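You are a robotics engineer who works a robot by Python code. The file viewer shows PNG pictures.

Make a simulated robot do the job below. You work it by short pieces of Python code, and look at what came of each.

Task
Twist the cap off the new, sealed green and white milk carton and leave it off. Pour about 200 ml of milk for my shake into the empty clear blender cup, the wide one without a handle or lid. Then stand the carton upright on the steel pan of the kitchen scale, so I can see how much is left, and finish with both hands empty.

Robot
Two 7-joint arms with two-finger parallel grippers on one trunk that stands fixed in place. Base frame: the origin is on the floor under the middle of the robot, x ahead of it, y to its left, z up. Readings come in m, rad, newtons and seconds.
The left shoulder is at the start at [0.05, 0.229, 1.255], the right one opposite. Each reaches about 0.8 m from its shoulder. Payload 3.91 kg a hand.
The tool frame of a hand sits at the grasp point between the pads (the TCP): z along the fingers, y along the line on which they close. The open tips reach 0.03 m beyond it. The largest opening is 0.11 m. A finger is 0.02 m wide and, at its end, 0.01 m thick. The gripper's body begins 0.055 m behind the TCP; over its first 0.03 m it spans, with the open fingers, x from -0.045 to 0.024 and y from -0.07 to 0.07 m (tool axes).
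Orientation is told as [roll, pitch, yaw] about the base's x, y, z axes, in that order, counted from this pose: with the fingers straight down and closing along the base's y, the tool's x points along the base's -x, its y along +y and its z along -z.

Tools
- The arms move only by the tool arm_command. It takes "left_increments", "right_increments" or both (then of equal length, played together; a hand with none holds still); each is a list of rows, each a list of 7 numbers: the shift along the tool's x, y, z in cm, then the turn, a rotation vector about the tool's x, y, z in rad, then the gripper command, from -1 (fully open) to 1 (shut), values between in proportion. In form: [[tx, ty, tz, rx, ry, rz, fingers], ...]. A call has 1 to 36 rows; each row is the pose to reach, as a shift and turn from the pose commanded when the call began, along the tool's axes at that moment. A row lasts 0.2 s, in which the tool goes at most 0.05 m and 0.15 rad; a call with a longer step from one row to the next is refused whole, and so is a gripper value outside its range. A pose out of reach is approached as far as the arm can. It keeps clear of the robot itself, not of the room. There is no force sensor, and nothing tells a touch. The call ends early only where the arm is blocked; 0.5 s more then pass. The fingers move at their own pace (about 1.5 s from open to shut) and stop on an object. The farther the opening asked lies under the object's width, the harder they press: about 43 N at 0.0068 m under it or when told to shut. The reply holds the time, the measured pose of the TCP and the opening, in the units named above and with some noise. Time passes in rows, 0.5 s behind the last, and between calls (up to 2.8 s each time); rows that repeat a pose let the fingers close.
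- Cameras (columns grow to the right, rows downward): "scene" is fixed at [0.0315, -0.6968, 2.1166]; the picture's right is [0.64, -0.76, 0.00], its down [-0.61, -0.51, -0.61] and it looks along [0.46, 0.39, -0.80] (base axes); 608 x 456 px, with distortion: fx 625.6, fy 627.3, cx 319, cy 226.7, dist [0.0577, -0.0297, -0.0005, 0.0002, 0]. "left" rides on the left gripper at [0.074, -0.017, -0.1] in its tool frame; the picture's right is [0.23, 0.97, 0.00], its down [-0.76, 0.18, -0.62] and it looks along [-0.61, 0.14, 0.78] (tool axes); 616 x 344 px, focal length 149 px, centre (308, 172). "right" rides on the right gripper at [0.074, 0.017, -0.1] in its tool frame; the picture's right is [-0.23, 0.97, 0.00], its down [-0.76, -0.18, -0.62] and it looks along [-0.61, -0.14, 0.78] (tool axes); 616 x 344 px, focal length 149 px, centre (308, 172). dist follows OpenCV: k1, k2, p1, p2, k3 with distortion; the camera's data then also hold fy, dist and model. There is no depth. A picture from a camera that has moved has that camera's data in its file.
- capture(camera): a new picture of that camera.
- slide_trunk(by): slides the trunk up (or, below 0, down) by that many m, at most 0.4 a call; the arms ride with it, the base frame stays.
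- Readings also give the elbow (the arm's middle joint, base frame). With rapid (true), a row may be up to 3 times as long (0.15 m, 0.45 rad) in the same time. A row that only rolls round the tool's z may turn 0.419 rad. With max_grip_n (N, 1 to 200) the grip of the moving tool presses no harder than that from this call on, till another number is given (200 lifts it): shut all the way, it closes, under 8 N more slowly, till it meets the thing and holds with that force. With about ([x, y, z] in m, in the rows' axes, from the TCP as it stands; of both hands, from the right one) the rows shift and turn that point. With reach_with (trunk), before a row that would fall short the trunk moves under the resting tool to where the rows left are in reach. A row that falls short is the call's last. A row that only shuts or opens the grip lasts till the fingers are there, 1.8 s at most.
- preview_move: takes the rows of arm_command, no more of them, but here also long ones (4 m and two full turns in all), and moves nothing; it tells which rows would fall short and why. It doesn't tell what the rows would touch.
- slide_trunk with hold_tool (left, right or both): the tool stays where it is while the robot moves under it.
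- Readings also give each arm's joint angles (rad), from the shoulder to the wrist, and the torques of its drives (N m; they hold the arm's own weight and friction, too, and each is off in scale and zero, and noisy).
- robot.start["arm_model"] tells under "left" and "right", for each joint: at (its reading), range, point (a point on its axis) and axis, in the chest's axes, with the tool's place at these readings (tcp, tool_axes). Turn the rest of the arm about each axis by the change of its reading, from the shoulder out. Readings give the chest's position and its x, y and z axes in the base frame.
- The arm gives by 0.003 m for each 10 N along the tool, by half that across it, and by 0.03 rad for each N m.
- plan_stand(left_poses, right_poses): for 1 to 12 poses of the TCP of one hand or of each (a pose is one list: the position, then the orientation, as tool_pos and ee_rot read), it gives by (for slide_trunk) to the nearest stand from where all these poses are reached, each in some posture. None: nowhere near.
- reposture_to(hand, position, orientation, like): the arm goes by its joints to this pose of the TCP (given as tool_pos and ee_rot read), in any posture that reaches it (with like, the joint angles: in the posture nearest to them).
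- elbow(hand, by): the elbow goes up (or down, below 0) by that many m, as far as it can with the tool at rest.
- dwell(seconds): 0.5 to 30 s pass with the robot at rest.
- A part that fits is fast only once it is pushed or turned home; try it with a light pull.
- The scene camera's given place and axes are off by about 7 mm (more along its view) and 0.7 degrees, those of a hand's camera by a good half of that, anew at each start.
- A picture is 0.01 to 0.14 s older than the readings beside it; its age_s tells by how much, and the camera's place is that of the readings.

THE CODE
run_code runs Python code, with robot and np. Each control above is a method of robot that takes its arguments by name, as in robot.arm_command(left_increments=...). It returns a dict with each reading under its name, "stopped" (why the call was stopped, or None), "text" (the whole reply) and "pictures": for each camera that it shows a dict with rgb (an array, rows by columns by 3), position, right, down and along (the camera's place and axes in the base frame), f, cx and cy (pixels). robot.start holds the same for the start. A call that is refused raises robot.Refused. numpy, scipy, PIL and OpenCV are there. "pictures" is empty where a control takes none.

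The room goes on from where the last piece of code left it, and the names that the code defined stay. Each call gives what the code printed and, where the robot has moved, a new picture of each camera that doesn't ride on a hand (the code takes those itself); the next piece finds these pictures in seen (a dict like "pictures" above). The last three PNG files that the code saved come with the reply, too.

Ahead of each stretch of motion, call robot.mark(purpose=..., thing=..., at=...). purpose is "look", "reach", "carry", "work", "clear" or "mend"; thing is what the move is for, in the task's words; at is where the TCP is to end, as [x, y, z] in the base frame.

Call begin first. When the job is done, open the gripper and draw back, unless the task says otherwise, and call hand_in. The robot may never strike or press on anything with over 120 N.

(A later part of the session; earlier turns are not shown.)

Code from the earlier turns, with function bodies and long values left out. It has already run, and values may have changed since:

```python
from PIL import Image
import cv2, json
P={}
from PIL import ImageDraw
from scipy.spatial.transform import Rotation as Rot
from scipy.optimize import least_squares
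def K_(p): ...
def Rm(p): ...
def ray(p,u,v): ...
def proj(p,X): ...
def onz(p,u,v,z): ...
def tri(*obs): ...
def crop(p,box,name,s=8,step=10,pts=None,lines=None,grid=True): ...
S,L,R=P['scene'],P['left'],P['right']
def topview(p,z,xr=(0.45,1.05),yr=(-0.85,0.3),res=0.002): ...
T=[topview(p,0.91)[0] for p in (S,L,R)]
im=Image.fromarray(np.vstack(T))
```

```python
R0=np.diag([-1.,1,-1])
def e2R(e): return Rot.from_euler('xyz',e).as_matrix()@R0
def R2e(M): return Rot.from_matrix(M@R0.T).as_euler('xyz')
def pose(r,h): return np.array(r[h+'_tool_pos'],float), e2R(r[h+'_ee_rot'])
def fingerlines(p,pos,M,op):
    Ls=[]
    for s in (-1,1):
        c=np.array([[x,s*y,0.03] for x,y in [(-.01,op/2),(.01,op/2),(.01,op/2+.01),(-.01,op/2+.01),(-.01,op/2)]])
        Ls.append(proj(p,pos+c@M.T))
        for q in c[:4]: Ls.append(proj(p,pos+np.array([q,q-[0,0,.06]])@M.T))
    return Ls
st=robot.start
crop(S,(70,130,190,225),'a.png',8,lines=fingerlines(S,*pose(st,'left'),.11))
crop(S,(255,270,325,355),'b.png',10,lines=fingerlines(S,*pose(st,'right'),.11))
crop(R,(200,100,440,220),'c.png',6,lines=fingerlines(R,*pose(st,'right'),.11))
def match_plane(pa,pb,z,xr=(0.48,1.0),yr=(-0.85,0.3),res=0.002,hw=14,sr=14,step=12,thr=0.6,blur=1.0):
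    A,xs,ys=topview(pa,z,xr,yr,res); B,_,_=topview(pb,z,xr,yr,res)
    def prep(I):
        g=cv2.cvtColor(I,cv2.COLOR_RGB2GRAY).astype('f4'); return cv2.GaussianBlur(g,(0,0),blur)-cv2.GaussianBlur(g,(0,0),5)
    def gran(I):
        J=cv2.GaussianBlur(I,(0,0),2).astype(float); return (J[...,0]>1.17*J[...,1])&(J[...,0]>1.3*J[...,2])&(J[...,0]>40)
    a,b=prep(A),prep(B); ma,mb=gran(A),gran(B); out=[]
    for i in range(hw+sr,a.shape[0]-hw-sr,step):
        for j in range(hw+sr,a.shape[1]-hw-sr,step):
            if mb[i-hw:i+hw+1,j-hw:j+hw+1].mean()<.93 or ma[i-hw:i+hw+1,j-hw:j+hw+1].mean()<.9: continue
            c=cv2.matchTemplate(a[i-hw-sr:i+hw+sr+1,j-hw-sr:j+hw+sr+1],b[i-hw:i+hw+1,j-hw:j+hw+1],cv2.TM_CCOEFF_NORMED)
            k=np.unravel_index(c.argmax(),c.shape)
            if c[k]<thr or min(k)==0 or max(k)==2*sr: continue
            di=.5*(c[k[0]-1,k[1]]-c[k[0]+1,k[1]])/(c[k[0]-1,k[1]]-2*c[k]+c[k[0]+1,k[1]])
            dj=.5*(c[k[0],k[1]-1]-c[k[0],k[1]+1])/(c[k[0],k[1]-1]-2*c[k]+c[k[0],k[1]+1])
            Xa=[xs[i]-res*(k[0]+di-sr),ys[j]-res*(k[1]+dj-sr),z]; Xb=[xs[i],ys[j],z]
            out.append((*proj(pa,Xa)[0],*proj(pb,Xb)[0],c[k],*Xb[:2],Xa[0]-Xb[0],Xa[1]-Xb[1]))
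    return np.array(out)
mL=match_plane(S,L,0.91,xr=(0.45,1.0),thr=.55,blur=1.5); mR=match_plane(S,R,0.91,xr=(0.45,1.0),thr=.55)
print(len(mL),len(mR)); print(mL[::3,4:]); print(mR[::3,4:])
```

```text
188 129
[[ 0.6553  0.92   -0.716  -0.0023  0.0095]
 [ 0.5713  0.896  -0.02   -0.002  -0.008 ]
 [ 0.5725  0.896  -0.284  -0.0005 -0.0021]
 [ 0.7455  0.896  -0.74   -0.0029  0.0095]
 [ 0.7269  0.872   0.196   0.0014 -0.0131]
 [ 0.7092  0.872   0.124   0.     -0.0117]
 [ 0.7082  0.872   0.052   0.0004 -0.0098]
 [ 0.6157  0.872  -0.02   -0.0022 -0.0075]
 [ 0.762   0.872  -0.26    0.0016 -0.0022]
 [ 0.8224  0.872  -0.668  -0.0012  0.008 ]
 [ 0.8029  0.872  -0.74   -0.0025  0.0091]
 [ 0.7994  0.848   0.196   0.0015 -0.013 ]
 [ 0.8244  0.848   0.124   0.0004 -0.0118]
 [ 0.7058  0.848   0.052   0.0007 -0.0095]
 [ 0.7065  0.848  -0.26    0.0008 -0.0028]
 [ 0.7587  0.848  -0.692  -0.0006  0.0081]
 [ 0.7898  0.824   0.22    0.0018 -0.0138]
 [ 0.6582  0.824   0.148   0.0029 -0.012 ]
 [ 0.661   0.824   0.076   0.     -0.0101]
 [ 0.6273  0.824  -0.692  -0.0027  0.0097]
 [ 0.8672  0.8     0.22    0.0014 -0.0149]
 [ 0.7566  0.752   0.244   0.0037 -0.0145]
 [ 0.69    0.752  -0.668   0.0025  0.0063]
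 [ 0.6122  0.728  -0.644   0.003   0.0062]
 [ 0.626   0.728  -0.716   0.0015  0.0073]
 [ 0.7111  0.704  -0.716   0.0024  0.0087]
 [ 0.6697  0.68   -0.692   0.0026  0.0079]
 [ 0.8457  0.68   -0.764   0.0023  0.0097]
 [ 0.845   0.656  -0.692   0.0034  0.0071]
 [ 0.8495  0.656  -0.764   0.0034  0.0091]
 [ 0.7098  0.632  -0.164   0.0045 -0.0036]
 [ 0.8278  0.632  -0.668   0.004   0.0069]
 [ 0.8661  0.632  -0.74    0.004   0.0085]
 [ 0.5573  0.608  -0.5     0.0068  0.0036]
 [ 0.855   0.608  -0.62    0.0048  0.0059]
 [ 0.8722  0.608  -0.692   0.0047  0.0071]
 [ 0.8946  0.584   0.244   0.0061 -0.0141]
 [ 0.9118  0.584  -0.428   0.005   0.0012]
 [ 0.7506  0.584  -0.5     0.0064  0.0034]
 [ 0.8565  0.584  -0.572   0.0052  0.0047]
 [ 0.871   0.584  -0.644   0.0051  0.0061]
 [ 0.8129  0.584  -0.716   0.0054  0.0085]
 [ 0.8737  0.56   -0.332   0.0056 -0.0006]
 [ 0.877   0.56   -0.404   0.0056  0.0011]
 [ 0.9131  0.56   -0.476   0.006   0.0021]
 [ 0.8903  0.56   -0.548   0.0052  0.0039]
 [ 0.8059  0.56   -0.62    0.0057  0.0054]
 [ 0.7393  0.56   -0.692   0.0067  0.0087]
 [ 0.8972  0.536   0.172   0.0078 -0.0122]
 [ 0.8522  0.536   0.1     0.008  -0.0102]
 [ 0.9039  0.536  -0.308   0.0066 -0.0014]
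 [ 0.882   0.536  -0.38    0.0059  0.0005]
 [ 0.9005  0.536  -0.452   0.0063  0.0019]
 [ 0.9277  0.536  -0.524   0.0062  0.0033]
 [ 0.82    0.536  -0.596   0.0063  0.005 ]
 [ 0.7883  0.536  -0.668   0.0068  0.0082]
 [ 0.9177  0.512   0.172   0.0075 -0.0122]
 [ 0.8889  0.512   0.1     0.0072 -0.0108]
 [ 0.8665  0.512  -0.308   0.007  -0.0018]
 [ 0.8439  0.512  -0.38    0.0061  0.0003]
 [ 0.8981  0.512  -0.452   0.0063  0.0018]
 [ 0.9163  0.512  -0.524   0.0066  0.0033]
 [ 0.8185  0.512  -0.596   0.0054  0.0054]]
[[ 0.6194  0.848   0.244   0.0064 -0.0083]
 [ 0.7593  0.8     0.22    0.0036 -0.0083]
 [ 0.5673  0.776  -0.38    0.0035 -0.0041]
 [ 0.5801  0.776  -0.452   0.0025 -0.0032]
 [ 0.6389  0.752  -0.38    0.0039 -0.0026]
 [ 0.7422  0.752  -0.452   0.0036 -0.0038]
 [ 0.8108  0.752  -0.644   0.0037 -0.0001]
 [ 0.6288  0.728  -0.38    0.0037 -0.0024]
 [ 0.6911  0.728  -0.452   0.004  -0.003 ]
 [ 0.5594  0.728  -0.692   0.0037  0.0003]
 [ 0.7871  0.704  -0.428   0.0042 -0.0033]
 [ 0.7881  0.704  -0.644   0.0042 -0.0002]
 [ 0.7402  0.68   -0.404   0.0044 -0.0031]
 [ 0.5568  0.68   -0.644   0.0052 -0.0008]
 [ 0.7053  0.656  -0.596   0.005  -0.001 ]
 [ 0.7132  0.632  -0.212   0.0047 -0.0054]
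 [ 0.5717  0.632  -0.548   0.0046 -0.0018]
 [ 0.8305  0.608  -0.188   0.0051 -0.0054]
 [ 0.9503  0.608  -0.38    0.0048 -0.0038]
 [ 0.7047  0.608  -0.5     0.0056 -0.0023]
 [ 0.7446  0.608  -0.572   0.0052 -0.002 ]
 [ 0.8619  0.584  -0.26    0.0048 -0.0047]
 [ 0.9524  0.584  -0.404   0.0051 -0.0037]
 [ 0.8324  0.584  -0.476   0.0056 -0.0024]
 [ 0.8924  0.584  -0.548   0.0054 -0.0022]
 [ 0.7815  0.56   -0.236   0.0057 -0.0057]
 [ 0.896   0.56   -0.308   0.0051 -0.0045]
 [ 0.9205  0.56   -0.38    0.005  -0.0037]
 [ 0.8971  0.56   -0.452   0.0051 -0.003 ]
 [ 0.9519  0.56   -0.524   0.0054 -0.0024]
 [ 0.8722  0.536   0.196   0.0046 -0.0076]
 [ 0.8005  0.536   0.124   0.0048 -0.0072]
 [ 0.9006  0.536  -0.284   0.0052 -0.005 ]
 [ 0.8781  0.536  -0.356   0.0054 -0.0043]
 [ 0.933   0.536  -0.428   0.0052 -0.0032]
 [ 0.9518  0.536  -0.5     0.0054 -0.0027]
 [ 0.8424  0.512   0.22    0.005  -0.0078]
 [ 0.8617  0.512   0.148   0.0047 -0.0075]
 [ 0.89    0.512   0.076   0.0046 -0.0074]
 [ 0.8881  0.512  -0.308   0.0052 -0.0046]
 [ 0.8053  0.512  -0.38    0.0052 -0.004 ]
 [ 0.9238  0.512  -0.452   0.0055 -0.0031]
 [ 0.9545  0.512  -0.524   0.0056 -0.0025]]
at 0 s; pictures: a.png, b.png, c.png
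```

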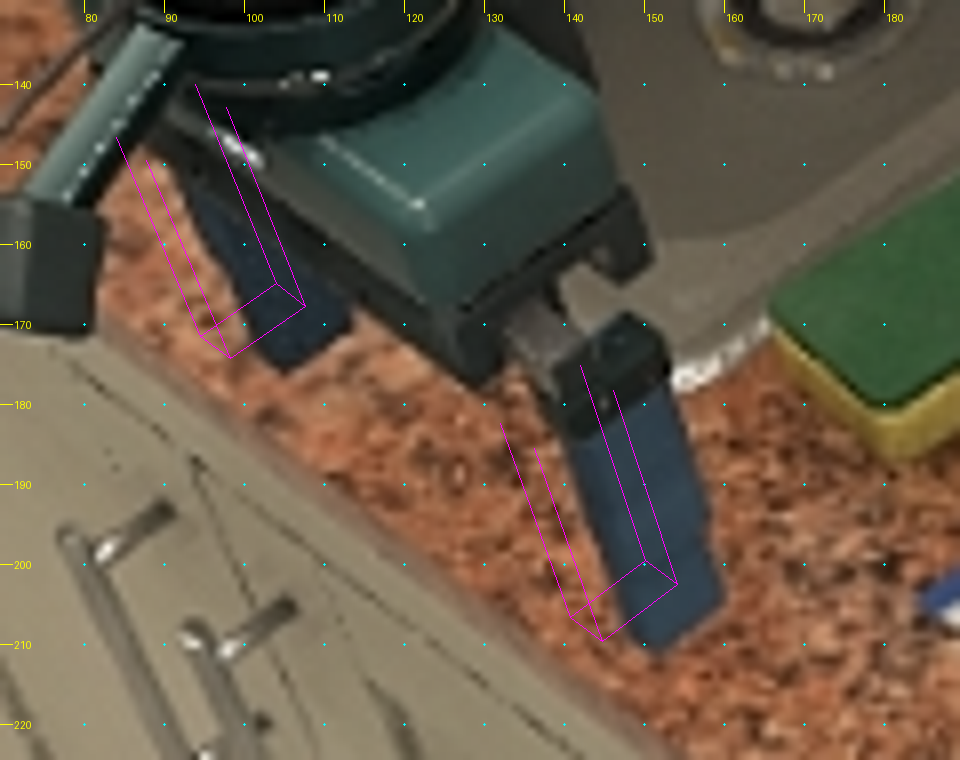

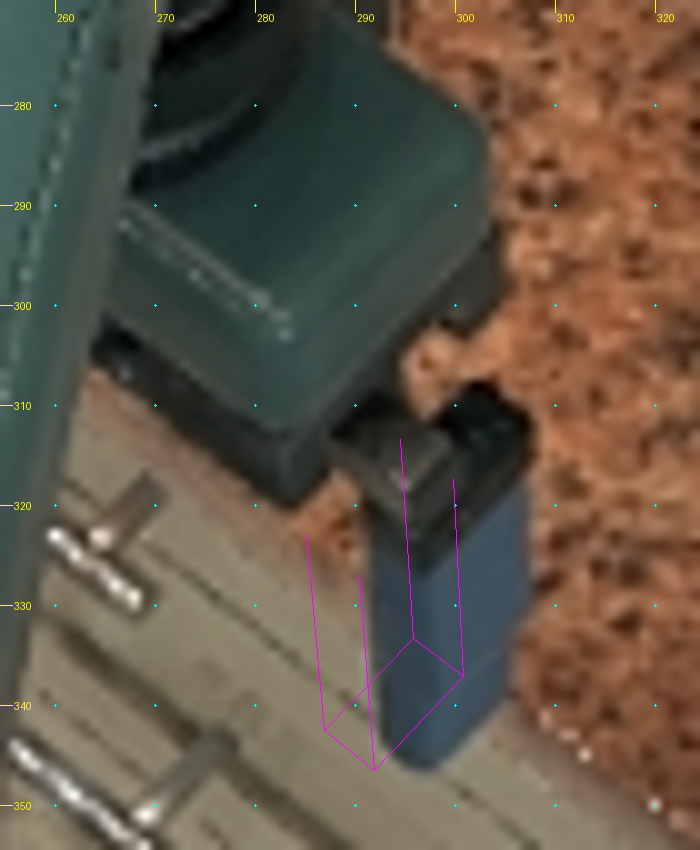

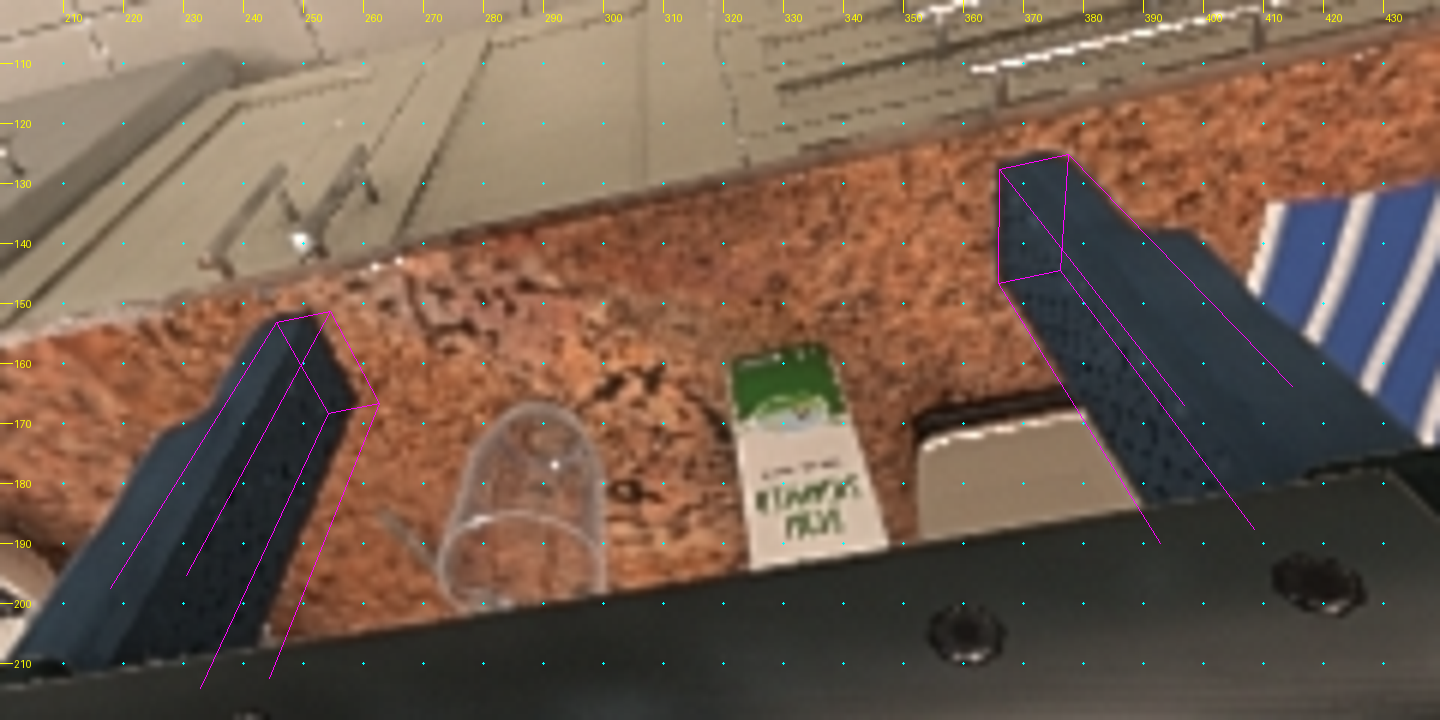

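```python
def side(*names,out):
    ims=[Image.open(n) for n in names]; W=sum(i.width for i in ims); H=max(i.height for i in ims)
    o=Image.new('RGB',(W,H)); x=0
    for i in ims: o.paste(i,(x,0)); x+=i.width
    o.save(out)
crop(L,(220,115,260,160),'/tmp/1.png',16,step=5,lines=fingerlines(L,*pose(st,'left'),.11))
crop(L,(345,140,390,185),'/tmp/2.png',16,step=5,lines=fingerlines(L,*pose(st,'left'),.11))
side('/tmp/1.png','/tmp/2.png',out='a.png')
crop(R,(230,140,270,185),'/tmp/1.png',16,step=5,lines=fingerlines(R,*pose(st,'right'),.11))
crop(R,(355,115,400,160),'/tmp/2.png',16,step=5,lines=fingerlines(R,*pose(st,'right'),.11))
side('/tmp/1.png','/tmp/2.png',out='b.png')
for h,p in (('left',L),('right',R)):
    pos,M=pose(st,h); print(h,M.T@(p['position']-pos), Rm(p)@M)
```

```text
left [ 0.0742 -0.0175 -0.1001] [[ 0.2254  0.9743  0.0024]
 [-0.7614  0.1777 -0.6234]
 [-0.6078  0.1387  0.7819]]
right [ 0.0735  0.0153 -0.1011] [[-0.2255  0.9742 -0.0001]
 [-0.7616 -0.1764 -0.6236]
 [-0.6075 -0.1405  0.7818]]
at 0 s; pictures: 1.png, 2.png, b.png
```

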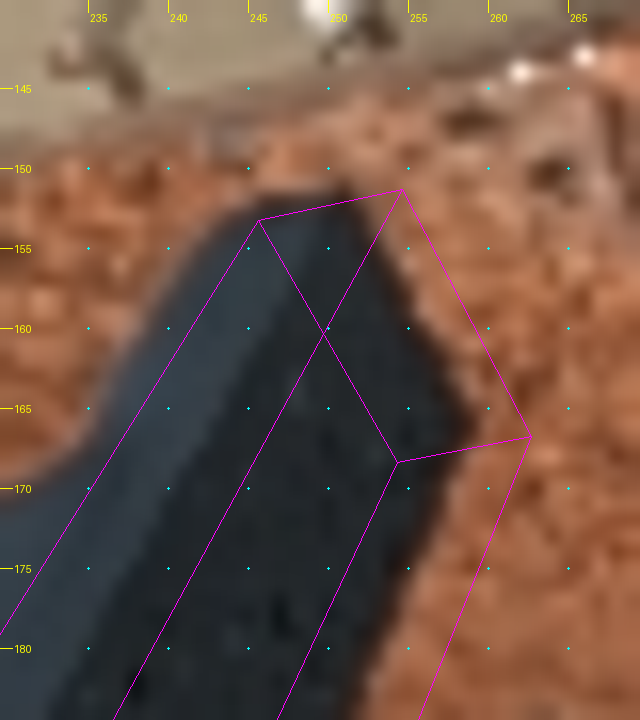

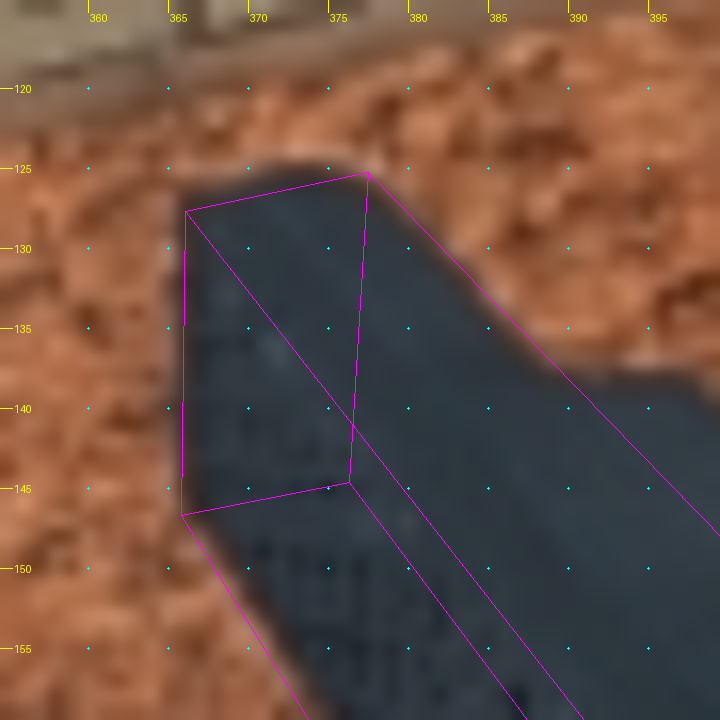

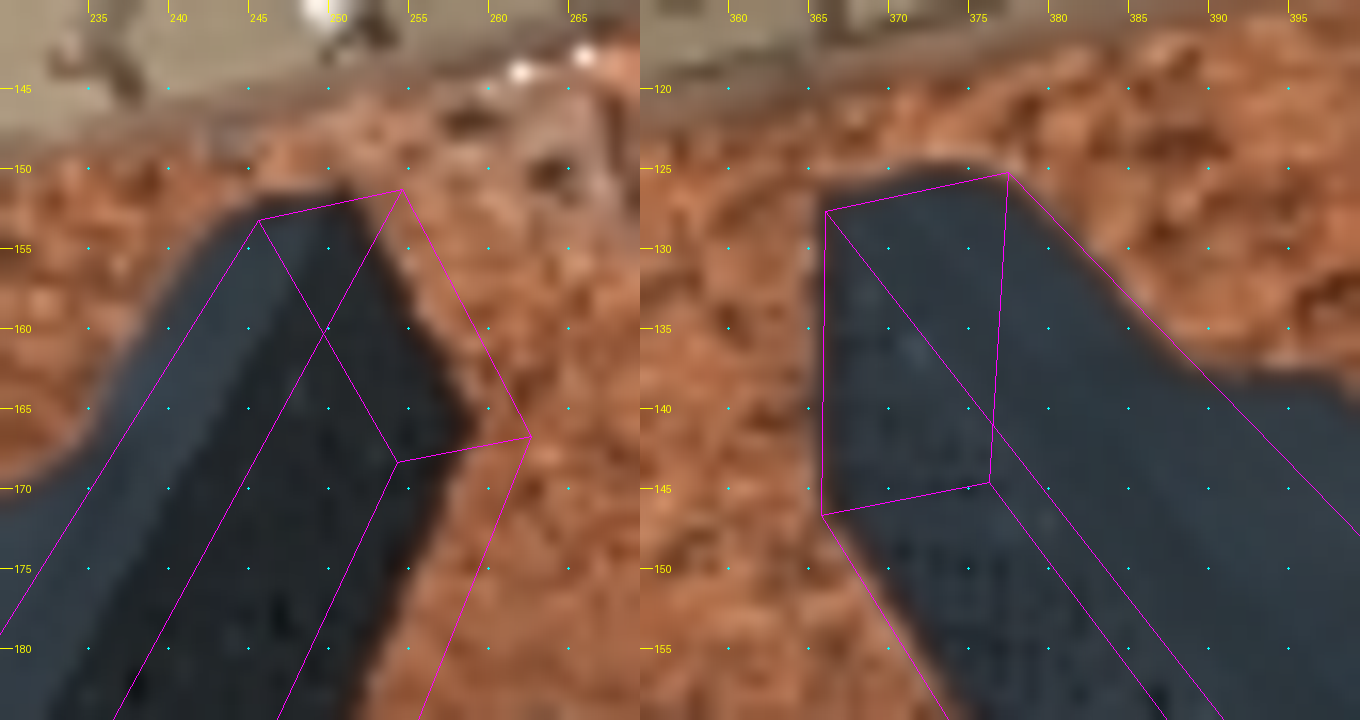

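View /workdir/runs/start0/a.png

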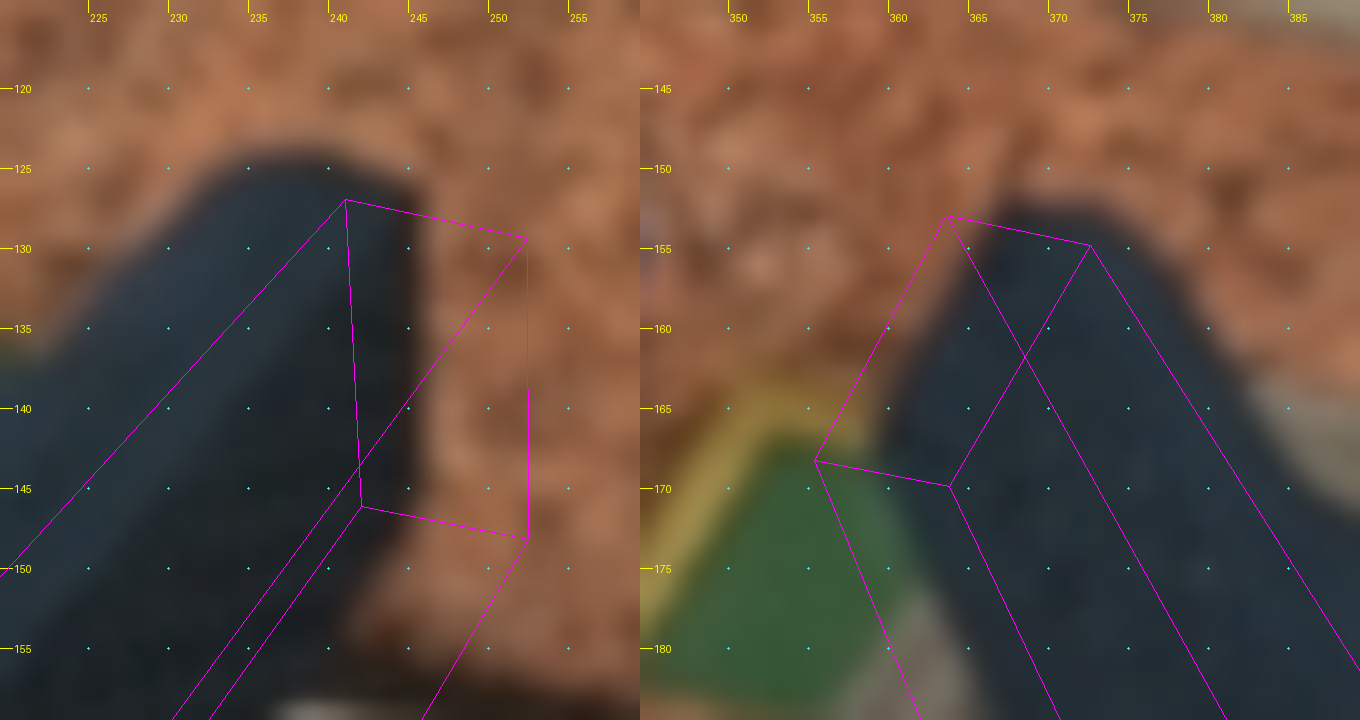

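```python
def adj(p,d):
    # d: 3 shift in camera axes, 3 rotvec in camera axes
    q=dict(p); M=Rm(p); q['position']=np.array(p['position'])+M.T@d[:3]
    M2=Rot.from_rotvec(d[3:6]).as_matrix()@M; q['right'],q['down'],q['along']=M2; return q
def rays(p,uv):
    d=p.get('dist',None)
    q=cv2.undistortPoints(np.array(uv,float).reshape(-1,1,2),K_(p),None if d is None else np.array(d,float))[:,0]
    w=np.c_[q,np.ones(len(q))]@Rm(p); return w
def onzN(p,uv,z):
    w=rays(p,uv); return p['position']+w*((z-p['position'][2])/w[:,2])[:,None]
def toolcam(h):
    s=1 if h=='left' else -1
    return dict(position=np.array([0.074,-0.0168*s,-0.1005]),right=np.array([0.2255*s,0.9742,0]),down=np.array([-0.7616,0.1764*s,-0.6236]),along=np.array([-0.6075,0.1405*s,0.7818]),f=148.6,cx=308.,cy=172.)
FT={'left':[([.01,-.055,.03],(246,126.3)),([-.01,-.055,.03],(245.7,146.5)),([.01,.055,.03],(367.5,152)),([-.01,.055,.03],(358.8,167.5))],
    'right':[([.01,-.055,.03],(251.3,151)),([-.01,-.055,.03],(259.3,166.2)),([.01,.055,.03],(365.3,126.5)),([-.01,.055,.03],(365.5,146))]}
pl,Ml=pose(st,'left'); pr,Mr=pose(st,'right')
SP=[(pl+Ml@[.01,-.065,.03],(151.3,212)),(pl+Ml@[-.01,-.065,.03],(160.3,204.8)),(pl+Ml@[.01,.055,.03],(105,176.5)),(pl+Ml@[-.01,.055,.03],(114,170)),
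    (pr+Mr@[.01,-.065,.03],(296.8,347.5)),(pr+Mr@[-.01,-.065,.03],(305.7,338.5))]
VIEWS=[('left',L,mL),('right',R,mR)]
def res(x):
    ds,dl,dr,z=x[:6],x[6:12],x[12:18],x[18]; D={'left':dl,'right':dr}
    s=adj(S,ds); out=[]
    for k,(h,p,m) in enumerate(VIEWS):
        dv=x[19+6*k:25+6*k]
        q=adj(adj(p,D[h]),dv); X=onzN(s,m[:,:2],z); out.append(((proj(q,X)-m[:,2:4])/0.5).ravel())
        out.append(dv/np.array([.0006]*3+[.0015]*3))
    for h in FT:
        q=adj(toolcam(h),D[h]); out.append(((proj(q,[a for a,b in FT[h]])-[b for a,b in FT[h]])/0.6).ravel())
    out.append(((proj(s,[a for a,b in SP])-[b for a,b in SP])/0.7).ravel())
    out+= [ds/np.array([.007,.007,.014,.012,.012,.012]),dl/np.array([.004,.004,.008,.007,.007,.007]),dr/np.array([.004,.004,.008,.007,.007,.007])]
    return np.concatenate(out)
def calib():
    global CAL,ZC,Sc
    x0=np.zeros(19+6*len(VIEWS)); x0[18]=.91
    so=least_squares(res,x0,loss='soft_l1',x_scale=.01)
    x=so.x; CAL={'scene':x[:6],'left':x[6:12],'right':x[12:18]}; ZC=x[18]; Sc=adj(S,x[:6])
    cov=np.linalg.inv(so.jac.T@so.jac)
    print(CAL,ZC,'rms',np.sqrt(np.mean(so.fun**2)),'sd z',np.sqrt(cov[18,18])); print(so.fun[-46:-18].round(1)); return x
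x=calib()
Lc=adj(adj(L,CAL['left']),x[19:25]); Rc=adj(adj(R,CAL['right']),x[25:31])
print('carton bottom front-right',tri((Sc,363.5,319.5),(Rc,320.7,159.3),(Lc,204,133.3)))
for uv in [(363.5,319.5),(341,305),(381.5,301)]: print(onz(Sc,*uv,ZC))
print('carton top front-right',tri((Sc,368.5,264),(Lc,161,168)))
```

```text
{'scene': array([-0.0019, -0.0055, -0.008 ,  0.0027,  0.005 , -0.0007]), 'left': array([-0.0002, -0.0008,  0.0119, -0.0013, -0.0016, -0.0004]), 'right': array([ 0.0002,  0.0017,  0.0036, -0.0042, -0.0045,  0.002 ])} 0.9069529043110242 rms 0.32549945584140805 sd z 0.0016899651823953216
[-0.1 -0.9  1.4  0.2 -0.3 -0.6 -1.2  1.3 -0.3 -0.6  0.5  0.6 -0.2  0.2
 -0.9  0.3 -0.8 -0.5 -0.4 -0.4 -0.6  0.  -0.2 -0.1 -0.1  0.  -0.3 -0.4]
carton bottom front-right (array([ 0.5964, -0.3354,  0.9121]), [array([-0.2,  0.4]), array([0. , 0.5]), array([ 0.1, -0.2])])
[ 0.5999 -0.3336  0.907 ]
[ 0.5963 -0.273   0.907 ]
[ 0.6628 -0.3358  0.907 ]
carton top front-right (array([ 0.5987, -0.3323,  1.1246]), [array([-0.1,  0.2]), array([0. , 0.2])])
at 0 s; pictures: none, as the robot has not moved
```

```python
# carton box fit
obsC={(-1,-1,0):(363.5,319.8),(-1,1,0):(340.7,305),(1,-1,0):(381.7,301),(-1,-1,1):(368.5,264),(-1,1,1):(342.3,245.5),(1,1,1):(362.5,224.5),(1,-1,1):(389.8,242.8)}
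def corner(c,k):
    cx,cy,yaw,a,b,h=c
    return np.array([cx,cy,ZC])+Rot.from_euler('z',yaw).apply([k[0]*a/2,k[1]*b/2,k[2]*h])
so=least_squares(lambda c:np.concatenate([proj(Sc,corner(c,k))[0]-v for k,v in obsC.items()]),[.63,-.3,0,.065,.065,.21])
CB=so.x; print(CB,so.fun.round(1))
for z in (0.0,.012,.016,.02,.025): print(z,onz(Sc,366.4,239.3,ZC+CB[5]+z))
print('flange',onz(Sc,366,243.3,ZC+CB[5]+.003),np.linalg.norm(onz(Sc,357.5,243.3,1.125)-onz(Sc,374.7,243.3,1.125)))
print('capdia',np.linalg.norm(onz(Sc,360.3,239.3,1.14)-onz(Sc,372.7,239.3,1.14)))
# cup rim fit
rimS=[(407.7,314),(410,305.5),(418,297),(429,294.5),(440,297),(451,304.5),(457,314),(458,321),(455,330),(447,336.5),(433,338.7),(422,335),(412,327)]
rimL=[(114.5,143),(118,137.5),(128,137),(138,140),(144,144.7),(150,151),(154,158),(151,163),(141,164),(130,159.5),(120,151)]
rimR=[(273,194),(275,189),(280,186),(286,185),(293,187),(298,191),(300,196)]
def rimres(c):
    o=[]
    for p,uv in ((Sc,rimS),(Lc,rimL),(Rc,rimR)):
        X=onzN(p,uv,c[2]); o.append(np.linalg.norm(X[:,:2]-c[:2],axis=1)-c[3])
    return np.concatenate(o)
so=least_squares(rimres,[.63,-.48,1.02,.05]); CUP=so.x; print('cup',CUP,(so.fun*1000).round(1))
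def circ(c,r,z,n=60): t=np.linspace(0,2*np.pi,n); return np.c_[c[0]+r*np.cos(t),c[1]+r*np.sin(t),np.full(n,z)]
botS=[(405.7,340),(408,349),(415,356.5),(425,359.7),(436,357.5),(445,350)]
X=onzN(Sc,botS,ZC+.002); print(np.linalg.norm(X[:,:2]-CUP[:2],axis=1))
# scale pan
for z in (.92,.925,.93,.935):
    print(z,[onz(Sc,*uv,z).round(4) for uv in [(297,227),(335,193),(381.5,224),(340,259)]], [onz(Lc,*uv,z).round(4) for uv in [(236,159),(274,167),(272,190),(238,186)]])
crop(Sc,(320,210,470,370),'a.png',7,lines=[proj(Sc,circ(CUP,CUP[3],CUP[2])),proj(Sc,circ(CUP,.04,ZC))])
```

```text
[ 0.6297 -0.3023  0.0032  0.0656  0.0656  0.224 ] [-0.3  1.  -0.8 -1.  -0.6 -0.2  0.8 -0.2  0.2  0.2  0.6  0.6 -0.1 -0.5]
0.0 [ 0.639  -0.2958  1.1309]
0.012 [ 0.6317 -0.3006  1.1429]
0.016 [ 0.6292 -0.3022  1.1469]
0.02 [ 0.6268 -0.3039  1.1509]
0.025 [ 0.6237 -0.3059  1.1559]
flange [ 0.629  -0.3023  1.1339] 0.033801406400423124
capdia 0.024117261161580927
cup [ 0.6306 -0.4723  1.0403  0.0482] [ 0.5  0.4  1.9  1.3 -0.4 -1.   0.1  0.7  1.1  0.6  0.1 -0.8  0.3  0.8
 -0.1  0.6  3.4 -0.3 -2.3  0.1 -0.5  1.7  0.2 -2.8 -1.  -0.7 -0.3  0.8
 -1.2 -2.2 -0.8]
[0.0408 0.035  0.0309 0.0294 0.033  0.0438]
0.92 [array([ 0.6891, -0.0603,  0.92  ]), array([ 0.8311, -0.0626,  0.92  ]), array([ 0.8279, -0.2111,  0.92  ]), array([ 0.6837, -0.1987,  0.92  ])] [array([ 0.6833, -0.2246,  0.92  ]), array([ 0.689 , -0.0681,  0.92  ]), array([ 0.8321, -0.0652,  0.92  ]), array([ 0.8418, -0.2255,  0.92  ])]
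0.925 [array([ 0.6863, -0.063 ,  0.925 ]), array([ 0.8278, -0.0652,  0.925 ]), array([ 0.8245, -0.2131,  0.925 ]), array([ 0.681 , -0.2008,  0.925 ])] [array([ 0.6794, -0.2225,  0.925 ]), array([ 0.6851, -0.0675,  0.925 ]), array([ 0.8268, -0.0647,  0.925 ]), array([ 0.8364, -0.2235,  0.925 ])]
0.93 [array([ 0.6836, -0.0656,  0.93  ]), array([ 0.8245, -0.0678,  0.93  ]), array([ 0.8212, -0.2151,  0.93  ]), array([ 0.6783, -0.2028,  0.93  ])] [array([ 0.6756, -0.2205,  0.93  ]), array([ 0.6812, -0.067 ,  0.93  ]), array([ 0.8215, -0.0642,  0.93  ]), array([ 0.8309, -0.2214,  0.93  ])]
0.935 [array([ 0.6809, -0.0682,  0.935 ]), array([ 0.8212, -0.0705,  0.935 ]), array([ 0.8179, -0.2171,  0.935 ]), array([ 0.6756, -0.2049,  0.935 ])] [array([ 0.6717, -0.2184,  0.935 ]), array([ 0.6772, -0.0664,  0.935 ]), array([ 0.8161, -0.0636,  0.935 ]), array([ 0.8255, -0.2193,  0.935 ])]
at 0 s; pictures: a.png
```

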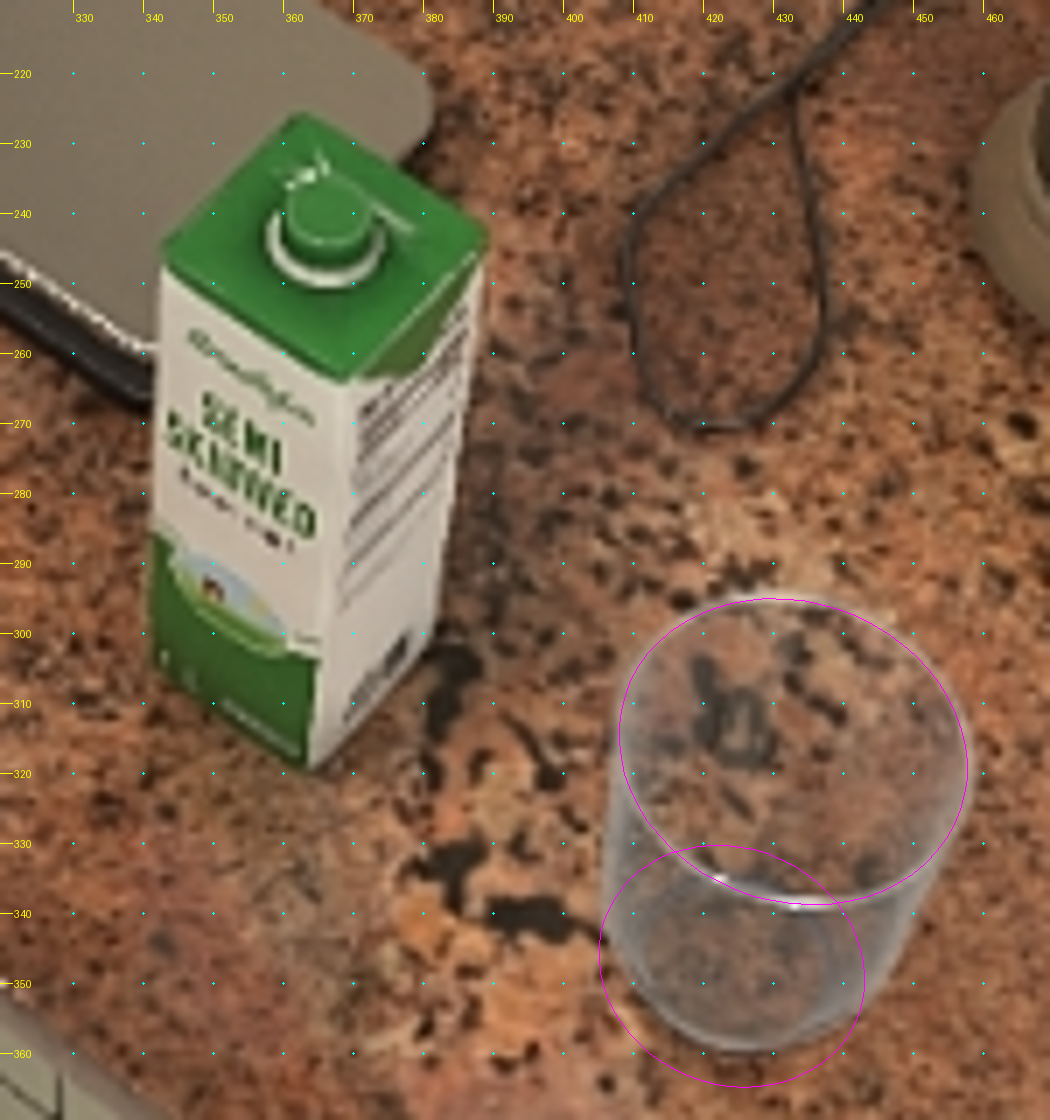

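```python
AM=st['arm_model']
def fk(h,q,chest=np.array([0,0,1.2541]),allp=False):
    m=AM[h]; T=np.eye(4); pts=[]
    for i in range(7):
        a=np.array(m['axis'][i],float); a/=np.linalg.norm(a); p=np.array(m['point'][i])
        pts.append(T[:3,:3]@p+T[:3,3]+chest)
        Ri=Rot.from_rotvec(a*(q[i]-m['at'][i])).as_matrix(); Ti=np.eye(4); Ti[:3,:3]=Ri; Ti[:3,3]=p-Ri@p; T=T@Ti
    pos=T[:3,:3]@m['tcp']+T[:3,3]+chest; M=T[:3,:3]@np.array(m['tool_axes']).T
    return (pos,M,np.array(pts)) if allp else (pos,M)
def ik(h,pos,M,q0,w=0.002,chest=np.array([0,0,1.2541])):
    rg=np.array(AM[h]['range']); q0=np.clip(q0,rg[:,0]+.021,rg[:,1]-.021)
    def f(q):
        p,m=fk(h,q,chest); return np.r_[p-pos,.2*Rot.from_matrix(m@M.T).as_rotvec(),w*(q-q0)]
    so=least_squares(f,q0,bounds=(rg[:,0]+.02,rg[:,1]-.02)); return so.x,np.linalg.norm(so.fun[:6])
def avg(n=12):
    rs=[robot.capture(camera='left') for _ in range(n)]
    o={}
    for h in ('left','right'):
        o[h]=(np.mean([r[h+'_tool_pos'] for r in rs],0),Rot.from_matrix([e2R(r[h+'_ee_rot']) for r in rs]).mean().as_matrix())
        o[h+'_q']=np.mean([r[h+'_joint angles'] for r in rs],0); o[h+'_tau']=np.mean([r[h+'_joint torques'] for r in rs],0); o[h+'_op']=np.mean([r[h+'_opening'] for r in rs])
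    o['clock']=rs[-1]['clock']; return o
r=robot.capture(camera='left'); print(r['text']); print(r.keys())
```

```text
taken
dict_keys(['stopped', 'text', 'taken', 'pictures'])
at 0 s; pictures: none, as the robot has not moved
```

```python
print([robot.capture(camera='right')['pictures']['right']['position'] for _ in range(3)])
def frame(z,x):
    z=np.array(z,float); z/=np.linalg.norm(z); x=np.array(x,float); x=x-z*(x@z); x/=np.linalg.norm(x); return np.c_[x,np.cross(z,x),z]
def Rz(a): return Rot.from_euler('z',a).as_matrix()
def Rx(a): return Rot.from_euler('x',a).as_matrix()
def Ry(a): return Rot.from_euler('y',a).as_matrix()
H_dn=frame([1,0,0],[0,0,-1]); H_up=frame([1,0,0],[0,0,1])
qr0=np.array(st['right_joint angles']); ql0=np.array(st['left_joint angles'])
def track(h,q,poses,n=12):
    p0,M0=fk(h,q)
    for p1,M1 in poses:
        rv=Rot.from_matrix(M0.T@M1).as_rotvec(); worst=0
        for t in np.linspace(0,1,n+1)[1:]:
            q,e=ik(h,p0+(np.array(p1)-p0)*t,M0@Rot.from_rotvec(rv*t).as_matrix(),q); worst=max(worst,e)
        print(np.round(p1,3),q.round(2),'err %.4f'%worst,'elbow',fk(h,q,allp=True)[2][3].round(3)); p0,M0=np.array(p1),M1
    return q
for name,H in (('cam down',H_dn),('cam up',H_up)):
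    print(name)
    mid=[] if name=='cam down' else [([.42,-.31,1.17],Ry(-.8)@R0@Rz(1.5))]
    track('right',qr0,mid+[([.53,-.302,1.025],H),([.63,-.302,1.025],H),([.54,-.05,1.05],Rz(.6)@H),([.63,-.38,1.07],Rx(.5)@H),([.63,-.35,1.07],Rx(1.4)@H),([.63,-.3,1.07],H),([.75,-.143,1.05],Rz(.15)@H)])
```

```text
[array([ 0.2646, -0.3139,  1.4019]), array([ 0.2646, -0.3139,  1.4019]), array([ 0.2646, -0.3139,  1.4019])]
cam down
[ 0.53  -0.302  1.025] [-1.1   2.55  0.48  2.06 -2.84  1.28 -0.8 ] err 0.1113 elbow [ 0.291 -0.395  1.357]
[ 0.63  -0.302  1.025] [-1.13  2.55  0.53  1.72 -2.84  0.88 -0.94] err 0.1106 elbow [ 0.295 -0.395  1.35 ]
[ 0.54 -0.05  1.05] [-1.13  2.55  0.86  2.01 -2.84  0.57 -1.36] err 0.1198 elbow [ 0.295 -0.39   1.355]
[ 0.63 -0.38  1.07] [-1.13  2.08  0.76  1.67 -2.84  0.44 -0.98] err 0.1186 elbow [ 0.204 -0.493  1.31 ]
[ 0.63 -0.35  1.07] [-1.13  2.18  0.74  1.71 -2.84  0.58  0.02] err 0.0961 elbow [ 0.228 -0.475  1.321]
[ 0.63 -0.3   1.07] [-1.12  2.55  0.58  1.73 -2.84  0.95 -0.96] err 0.0961 elbow [ 0.294 -0.394  1.354]
[ 0.75  -0.143  1.05 ] [-1.13  2.55  0.75  1.58 -2.84  0.45 -1.21] err 0.1490 elbow [ 0.295 -0.392  1.353]
cam up
[ 0.42 -0.31  1.17] [-0.07  1.89  0.16  2.42 -2.04  0.94 -0.47] err 0.0000 elbow [ 0.077 -0.522  1.353]
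[ 0.53  -0.302  1.025] [-1.1   2.55  0.48  2.06 -2.84  1.28  2.34] err 0.1113 elbow [ 0.291 -0.395  1.357]
[ 0.63  -0.302  1.025] [-1.13  2.55  0.53  1.72 -2.84  0.88  2.2 ] err 0.1106 elbow [ 0.295 -0.395  1.35 ]
[ 0.54 -0.05  1.05] [-1.13  2.55  0.86  2.01 -2.84  0.57  1.78] err 0.1198 elbow [ 0.295 -0.39   1.355]
[ 0.63 -0.38  1.07] [-1.13  2.08  0.76  1.67 -2.84  0.44  2.16] err 0.1186 elbow [ 0.204 -0.493  1.31 ]
[ 0.63 -0.35  1.07] [-1.13  2.08  0.79  1.73 -2.84  0.47  2.98] err 0.0985 elbow [ 0.203 -0.493  1.31 ]
[ 0.63 -0.3   1.07] [-1.12  2.55  0.58  1.73 -2.84  0.95  2.18] err 0.0965 elbow [ 0.294 -0.394  1.354]
[ 0.75  -0.143  1.05 ] [-1.13  2.55  0.75  1.58 -2.84  0.45  1.93] err 0.1490 elbow [ 0.295 -0.392  1.353]
at 0 s; pictures: none, as the robot has not moved
```

```python
CMD={'left':(np.array([0.3522,0.0036,1.3427]),R0.copy()),'right':(np.array([0.3379,-0.3293,1.3003]),R0.copy())}
def rows_from(h,poses,grips,base=None):
    p0,M0=CMD[h] if base is None else base; out=[]
    if np.isscalar(grips): grips=[grips]*len(poses)
    for (p,M),g in zip(poses,grips):
        out.append([*map(float,100*M0.T@(np.array(p)-p0)),*map(float,Rot.from_matrix(M0.T@M).as_rotvec()),float(g)])
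    return out
rng=np.random.default_rng(0)
def allik(h,pos,M,n=40,chest=np.array([0,0,1.2541])):
    rg=np.array(AM[h]['range']); out=[]
    for _ in range(n):
        q,e=ik(h,np.array(pos),M,rng.uniform(rg[:,0],rg[:,1]),w=1e-4,chest=chest)
        if e<1e-3: out.append(np.r_[q,fk(h,q,chest,True)[2][3]])
    out=np.array(out)
    return out[np.lexsort((out[:,9],np.sign(out[:,5])))] if len(out) else out
np.set_printoptions(linewidth=160,precision=3)
print(allik('right',[.63,-.302,1.025],H_dn))
for H in (H_dn,H_up):
    r=robot.preview_move(right_increments=rows_from('right',[([.52,-.302,1.025],H),([.63,-.302,1.025],H)],-1)); print(r['text'])
print(r.keys())
```

```text
[[ 0.291 -0.045  0.278  1.578  0.706 -0.396 -0.791  0.157 -0.221  0.963]
 [ 0.263  0.355 -0.137  1.578 -0.167 -0.257  0.539  0.145 -0.334  0.978]
 [ 0.477 -0.381  0.716  1.578  0.812 -0.677 -1.354  0.198 -0.126  1.001]
 [ 0.315  0.542 -0.358  1.578 -0.593 -0.334  1.182  0.151 -0.383  1.004]
 [ 0.369  0.64  -0.498  1.578 -0.715 -0.403  1.428  0.158 -0.407  1.023]
 [ 0.821  0.913 -1.259  1.578 -0.805 -0.712  2.024  0.204 -0.463  1.119]
 [ 0.908  0.926 -1.385  1.578 -0.795 -0.753  2.083  0.212 -0.465  1.133]
 [ 1.002  0.933 -1.518  1.578 -0.781 -0.794  2.141  0.22  -0.466  1.147]
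 [ 1.183  0.925 -1.775  1.578 -0.746 -0.872  2.251  0.236 -0.465  1.174]
 [ 1.518  0.818 -2.279  1.578 -0.643 -1.031  2.484  0.272 -0.445  1.229]
 [ 1.665 -0.304  2.546  1.578  0.201 -1.329 -2.555  0.349 -0.147  1.266]
 [ 0.271  0.039  0.189  1.578 -2.532  0.342  2.546  0.152 -0.245  0.961]
 [ 0.273  0.411 -0.198  1.578  2.821  0.271 -2.386  0.146 -0.349  0.984]
 [ 0.477 -0.381  0.717  1.578 -2.33   0.678  1.787  0.198 -0.126  1.001]
 [ 0.477 -0.381  0.717  1.578 -2.33   0.678  1.787  0.198 -0.126  1.001]
 [ 0.404  0.687 -0.576  1.578  2.388  0.44  -1.612  0.162 -0.417  1.034]
 [ 0.752  0.897 -1.158  1.578  2.33   0.679 -1.169  0.198 -0.46   1.108]
 [ 0.966  0.931 -1.467  1.578  2.355  0.779 -1.023  0.216 -0.466  1.142]
 [ 1.049  0.934 -1.584  1.578  2.369  0.815 -0.972  0.224 -0.466  1.154]
 [ 1.664  0.699 -2.545  1.578  2.584  1.124 -0.503  0.295 -0.42   1.261]]
right hand would fall short: row 1, 2 (row 1: joint 1, 5 at its end (1 is at the shoulder); short by 0.101 m and 0.489 rad; another posture of the arm reaches the last pose; with reach_with the robot looks for a place from which the rows are in reach)
right hand would fall short: row 1, 2 (row 1: joint 2, 7 at its end (1 is at the shoulder); short by 0.118 m and 1.134 rad; another posture of the arm reaches the last pose; with reach_with the robot looks for a place from which the rows are in reach)
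dict_keys(['stopped', 'text', 'right hand would fall short', 'pictures'])
at 0 s; pictures: scene
```

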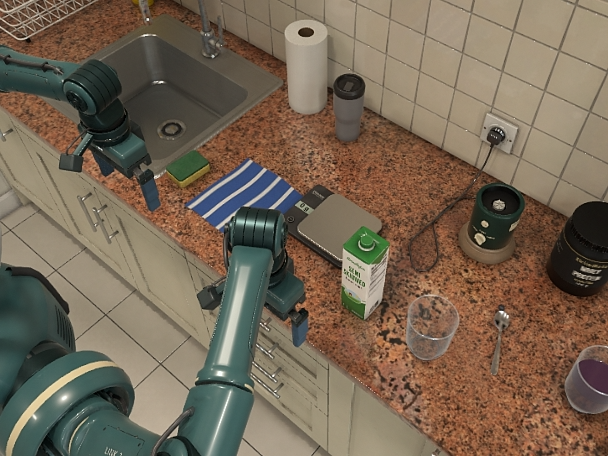

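```python
def handpts(h,op=.11):
    s=1 if h=='left' else -1
    P_=[[x,y*(op/2+t),z] for x in(-.01,.01) for y in(-1,1) for t,z in((0,.03),(.01,.03),(.02,-.01),(.02,-.055),(0,-.055))]
    P_+=[[x,y,z] for x in(-.045,.024) for y in(-.07,0,.07) for z in(-.055,-.085,-.12)]
    P_+=[[.074+a,-.017*s+b,-.1+c] for a in(-.02,.025) for b in(-.025,.025) for c in(-.03,.015)]
    return np.array(P_)
pre=np.array([.50,-.302,1.045])
for seed in ([0.37,0.64,-0.5,1.9,-0.7,-0.5,-1.6],[0.6,0.9,-0.9,1.9,-0.8,-0.7,-1.2],[0.2,1.0,-0.5,2.0,-0.8,-0.7,-1.2]):
    q1,e=ik('right',pre,H_up,np.array(seed),w=1e-3); print(q1,e)
    for t in np.linspace(0,1,9):
        q=qr0+(q1-qr0)*t; p,M,J=fk('right',q,allp=True); hp=p+handpts('right')@M.T
        print('  ',p,'z',M[:,2],'maxx %.3f minz %.3f'%(hp[:,0].max(),hp[:,2].min()),'elbow',J[3])
    track('right',q1,[([.63,-.302,1.025],H_up),([.54,-.05,1.05],Rz(.5)@H_up),([.63,-.38,1.07],Rx(.5)@H_up),([.63,-.35,1.07],Rx(1.4)@H_up),([.63,-.3,1.07],H_up),([.75,-.143,1.05],Rz(.15)@H_up)])
```

```text
[-0.046  0.903 -0.385  2.087 -0.766 -0.631 -1.591] 3.4661743972536984e-06
   [ 0.338 -0.329  1.3  ] z [ 0.001  0.001 -1.   ] maxx 0.383 minz 1.270 elbow [ 0.079 -0.474  1.442]
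   [ 0.376 -0.321  1.26 ] z [ 0.151  0.294 -0.944] maxx 0.423 minz 1.210 elbow [ 0.077 -0.503  1.399]
   [ 0.412 -0.311  1.23 ] z [ 0.314  0.524 -0.792] maxx 0.457 minz 1.166 elbow [ 0.075 -0.523  1.351]
   [ 0.445 -0.305  1.206] z [ 0.481  0.659 -0.578] maxx 0.495 minz 1.135 elbow [ 0.072 -0.535  1.3  ]
   [ 0.473 -0.304  1.184] z [ 0.643  0.682 -0.349] maxx 0.529 minz 1.113 elbow [ 0.07  -0.539  1.248]
   [ 0.495 -0.306  1.158] z [ 0.787  0.6   -0.147] maxx 0.552 minz 1.084 elbow [ 0.067 -0.534  1.196]
   [ 0.507 -0.31   1.127] z [ 0.901  0.435 -0.01 ] maxx 0.560 minz 1.049 elbow [ 0.064 -0.52   1.146]
   [ 0.51  -0.31   1.089] z [0.974 0.222 0.04 ] maxx 0.553 minz 1.019 elbow [ 0.062 -0.497  1.098]
   [ 0.5   -0.302  1.045] z [ 1. -0. -0.] maxx 0.530 minz 1.000 elbow [ 0.059 -0.468  1.056]
[ 0.63  -0.302  1.025] [ 0.39  0.66 -0.54  1.58 -0.74 -0.42 -1.66] err 0.0000 elbow [ 0.16  -0.412  1.028]
[ 0.54 -0.05  1.05] [ 0.5   0.55 -0.93  1.88 -0.55 -0.48 -1.89] err 0.0000 elbow [ 0.191 -0.378  1.021]
[ 0.63 -0.38  1.07] [ 0.36  0.79 -0.37  1.58 -0.36 -0.29 -1.44] err 0.0000 elbow [ 0.147 -0.444  1.052]
[ 0.63 -0.35  1.07] [ 0.31  0.58 -0.19  1.63 -0.04 -0.32 -1.1 ] err 0.0000 elbow [ 0.149 -0.395  1.011]
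[ 0.63 -0.3   1.07] [ 0.48  0.76 -0.61  1.68 -0.53 -0.52 -1.76] err 0.0000 elbow [ 0.171 -0.434  1.054]
[ 0.75  -0.143  1.05 ] [ 0.81  0.21 -0.66  1.   -0.82 -0.26 -1.74] err 0.0000 elbow [ 0.282 -0.28   1.054]
[ 0.383  1.176 -0.976  2.087 -0.833 -0.89  -1.232] 2.2603403117591723e-06
   [ 0.338 -0.329  1.3  ] z [ 0.001  0.001 -1.   ] maxx 0.383 minz 1.270 elbow [ 0.079 -0.474  1.442]
   [ 0.379 -0.33   1.261] z [ 0.181  0.262 -0.948] maxx 0.429 minz 1.212 elbow [ 0.07  -0.498  1.408]
   [ 0.418 -0.331  1.229] z [ 0.373  0.453 -0.81 ] maxx 0.465 minz 1.167 elbow [ 0.064 -0.517  1.37 ]
   [ 0.454 -0.332  1.202] z [ 0.557  0.555 -0.618] maxx 0.511 minz 1.132 elbow [ 0.062 -0.53   1.33 ]
   [ 0.483 -0.333  1.175] z [ 0.717  0.561 -0.414] maxx 0.544 minz 1.105 elbow [ 0.064 -0.537  1.288]
   [ 0.503 -0.333  1.146] z [ 0.844  0.483 -0.231] maxx 0.562 minz 1.078 elbow [ 0.07  -0.539  1.247]
   [ 0.514 -0.329  1.114] z [ 0.933  0.346 -0.097] maxx 0.565 minz 1.043 elbow [ 0.08  -0.534  1.206]
   [ 0.513 -0.319  1.079] z [ 0.984  0.176 -0.021] maxx 0.554 minz 1.018 elbow [ 0.094 -0.524  1.168]
   [ 0.5   -0.302  1.045] z [1. 0. 0.] maxx 0.530 minz 1.000 elbow [ 0.111 -0.509  1.134]
[ 0.63  -0.302  1.025] [ 0.64  0.86 -0.98  1.58 -0.82 -0.62 -1.27] err 0.0000 elbow [ 0.187 -0.452  1.087]
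[ 0.54 -0.05  1.05] [ 0.72  0.65 -1.22  1.88 -0.69 -0.61 -1.56] err 0.0000 elbow [ 0.225 -0.402  1.065]
[ 0.63 -0.38  1.07] [ 0.54  0.98 -0.73  1.58 -0.69 -0.4  -0.87] err 0.0000 elbow [ 0.158 -0.478  1.104]
[ 0.63 -0.35  1.07] [ 0.4   0.79 -0.47  1.63 -0.46 -0.38 -0.43] err 0.0000 elbow [ 0.155 -0.443  1.055]
[ 0.63 -0.3   1.07] [ 0.72  0.91 -1.    1.68 -0.62 -0.65 -1.41] err 0.0000 elbow [ 0.191 -0.464  1.109]
[ 0.75  -0.143  1.05 ] [ 0.95  0.33 -1.05  1.   -0.85 -0.41 -1.34] err 0.0000 elbow [ 0.299 -0.312  1.089]
[ 0.108  1.059 -0.624  2.087 -0.819 -0.762 -1.391] 2.2989689673653466e-06
   [ 0.338 -0.329  1.3  ] z [ 0.001  0.001 -1.   ] maxx 0.383 minz 1.270 elbow [ 0.079 -0.474  1.442]
   [ 0.378 -0.325  1.26 ] z [ 0.165  0.274 -0.947] maxx 0.427 minz 1.211 elbow [ 0.074 -0.5    1.404]
   [ 0.416 -0.319  1.229] z [ 0.341  0.484 -0.806] maxx 0.462 minz 1.166 elbow [ 0.071 -0.519  1.362]
   [ 0.451 -0.316  1.203] z [ 0.516  0.603 -0.608] maxx 0.505 minz 1.132 elbow [ 0.07  -0.532  1.317]
   [ 0.479 -0.316  1.178] z [ 0.677  0.621 -0.394] maxx 0.538 minz 1.107 elbow [ 0.07  -0.539  1.271]
   [ 0.5   -0.317  1.151] z [ 0.813  0.546 -0.203] maxx 0.559 minz 1.081 elbow [ 0.071 -0.538  1.225]
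   [ 0.511 -0.318  1.12 ] z [ 0.916  0.397 -0.064] maxx 0.564 minz 1.046 elbow [ 0.074 -0.529  1.179]
   [ 0.512 -0.314  1.084] z [0.979 0.204 0.005] maxx 0.554 minz 1.019 elbow [ 0.078 -0.515  1.135]
   [ 0.5   -0.302  1.045] z [1. 0. 0.] maxx 0.530 minz 1.000 elbow [ 0.084 -0.493  1.095]
[ 0.63  -0.302  1.025] [ 0.47  0.76 -0.71  1.58 -0.79 -0.5  -1.47] err 0.0000 elbow [ 0.171 -0.432  1.053]
[ 0.54 -0.05  1.05] [ 0.58  0.6  -1.04  1.88 -0.62 -0.53 -1.74] err 0.0000 elbow [ 0.205 -0.39   1.038]
[ 0.63 -0.38  1.07] [ 0.41  0.86 -0.48  1.58 -0.51 -0.32 -1.21] err 0.0000 elbow [ 0.15  -0.458  1.069]
[ 0.63 -0.35  1.07] [ 0.33  0.65 -0.28  1.63 -0.21 -0.33 -0.85] err 0.0000 elbow [ 0.15  -0.413  1.025]
[ 0.63 -0.3   1.07] [ 0.56  0.83 -0.76  1.68 -0.58 -0.57 -1.6 ] err 0.0000 elbow [ 0.179 -0.449  1.076]
[ 0.75  -0.143  1.05 ] [ 0.86  0.26 -0.81  1.   -0.86 -0.32 -1.55] err 0.0000 elbow [ 0.289 -0.295  1.067]
at 0 s; pictures: none, as the robot has not moved
```

```python
def brief(r):
    print('stopped:',r['stopped'],'clock',r.get('clock'))
    for h in ('left','right'):
        print(h,r[h+'_tool_pos'],r[h+'_ee_rot'],'op',r[h+'_opening'],'q',r[h+'_joint angles'],'tau',r[h+'_joint torques'],'elb',r[h+'_elbow'])
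    print('chest',r['chest position'])
def cap(c):
    p=robot.capture(camera=c)['pictures'][c]; q=adj(p,CAL[c]); q['raw']=p; return q
def save(p,name,s=2):
    im=Image.fromarray(p['rgb']); im.resize((im.width*s,im.height*s),Image.LANCZOS).save(name)
robot.mark(purpose='reach',thing='milk carton',at=[0.632,-0.302,1.025])
pre=np.array([.50,-.302,1.035])
q1,e=ik('right',pre,H_up,np.array([0.383,1.176,-0.976,2.087,-0.833,-0.89,-1.232]),w=1e-3)
eH=[np.pi,-np.pi/2,0.0]
print(np.abs(e2R(eH)-H_up).max(), R2e(H_up))
if np.abs(e2R(eH)-H_up).max()>1e-6: eH=[float(v) for v in R2e(H_up)]
assert np.abs(e2R(eH)-H_up).max()<1e-5
r=robot.reposture_to(hand='right',position=pre.tolist(),orientation=eH,like=q1.tolist()); brief(r)
CMD['right']=(pre.copy(),H_up.copy())
R1=cap('right'); save(R1,'a.png')
```

```text
solution.py:74: UserWarning: Gimbal lock detected. Setting third angle to zero since it is not possible to uniquely determine all angles.
2.0 [3.142 1.571 0.   ]
stopped: None clock 3.8
left [0.3519, 0.0039, 1.3435] [0.001, 0.0, 0.001] op 0.1103 q [2.276, 0.248, -1.52, 1.525, 2.258, -1.798, 1.379] tau [11.21, 1.91, 6.84, -3.28, 0.05, -0.1, -0.01] elb [0.2815, 0.2874, 1.4535]
right [0.5, -0.2997, 1.0333] [-2.454, 1.57, 0.691] op 0.1099 q [0.328, 1.15, -0.934, 2.059, -0.878, -0.869, -1.216] tau [9.51, 4.88, 7.2, 4.03, -1.04, -0.23, -0.05] elb [0.1056, -0.5047, 1.1236]
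chest [-0.0003, -0.0008, 1.2539]
at 4 s; pictures: scene, a.png
```

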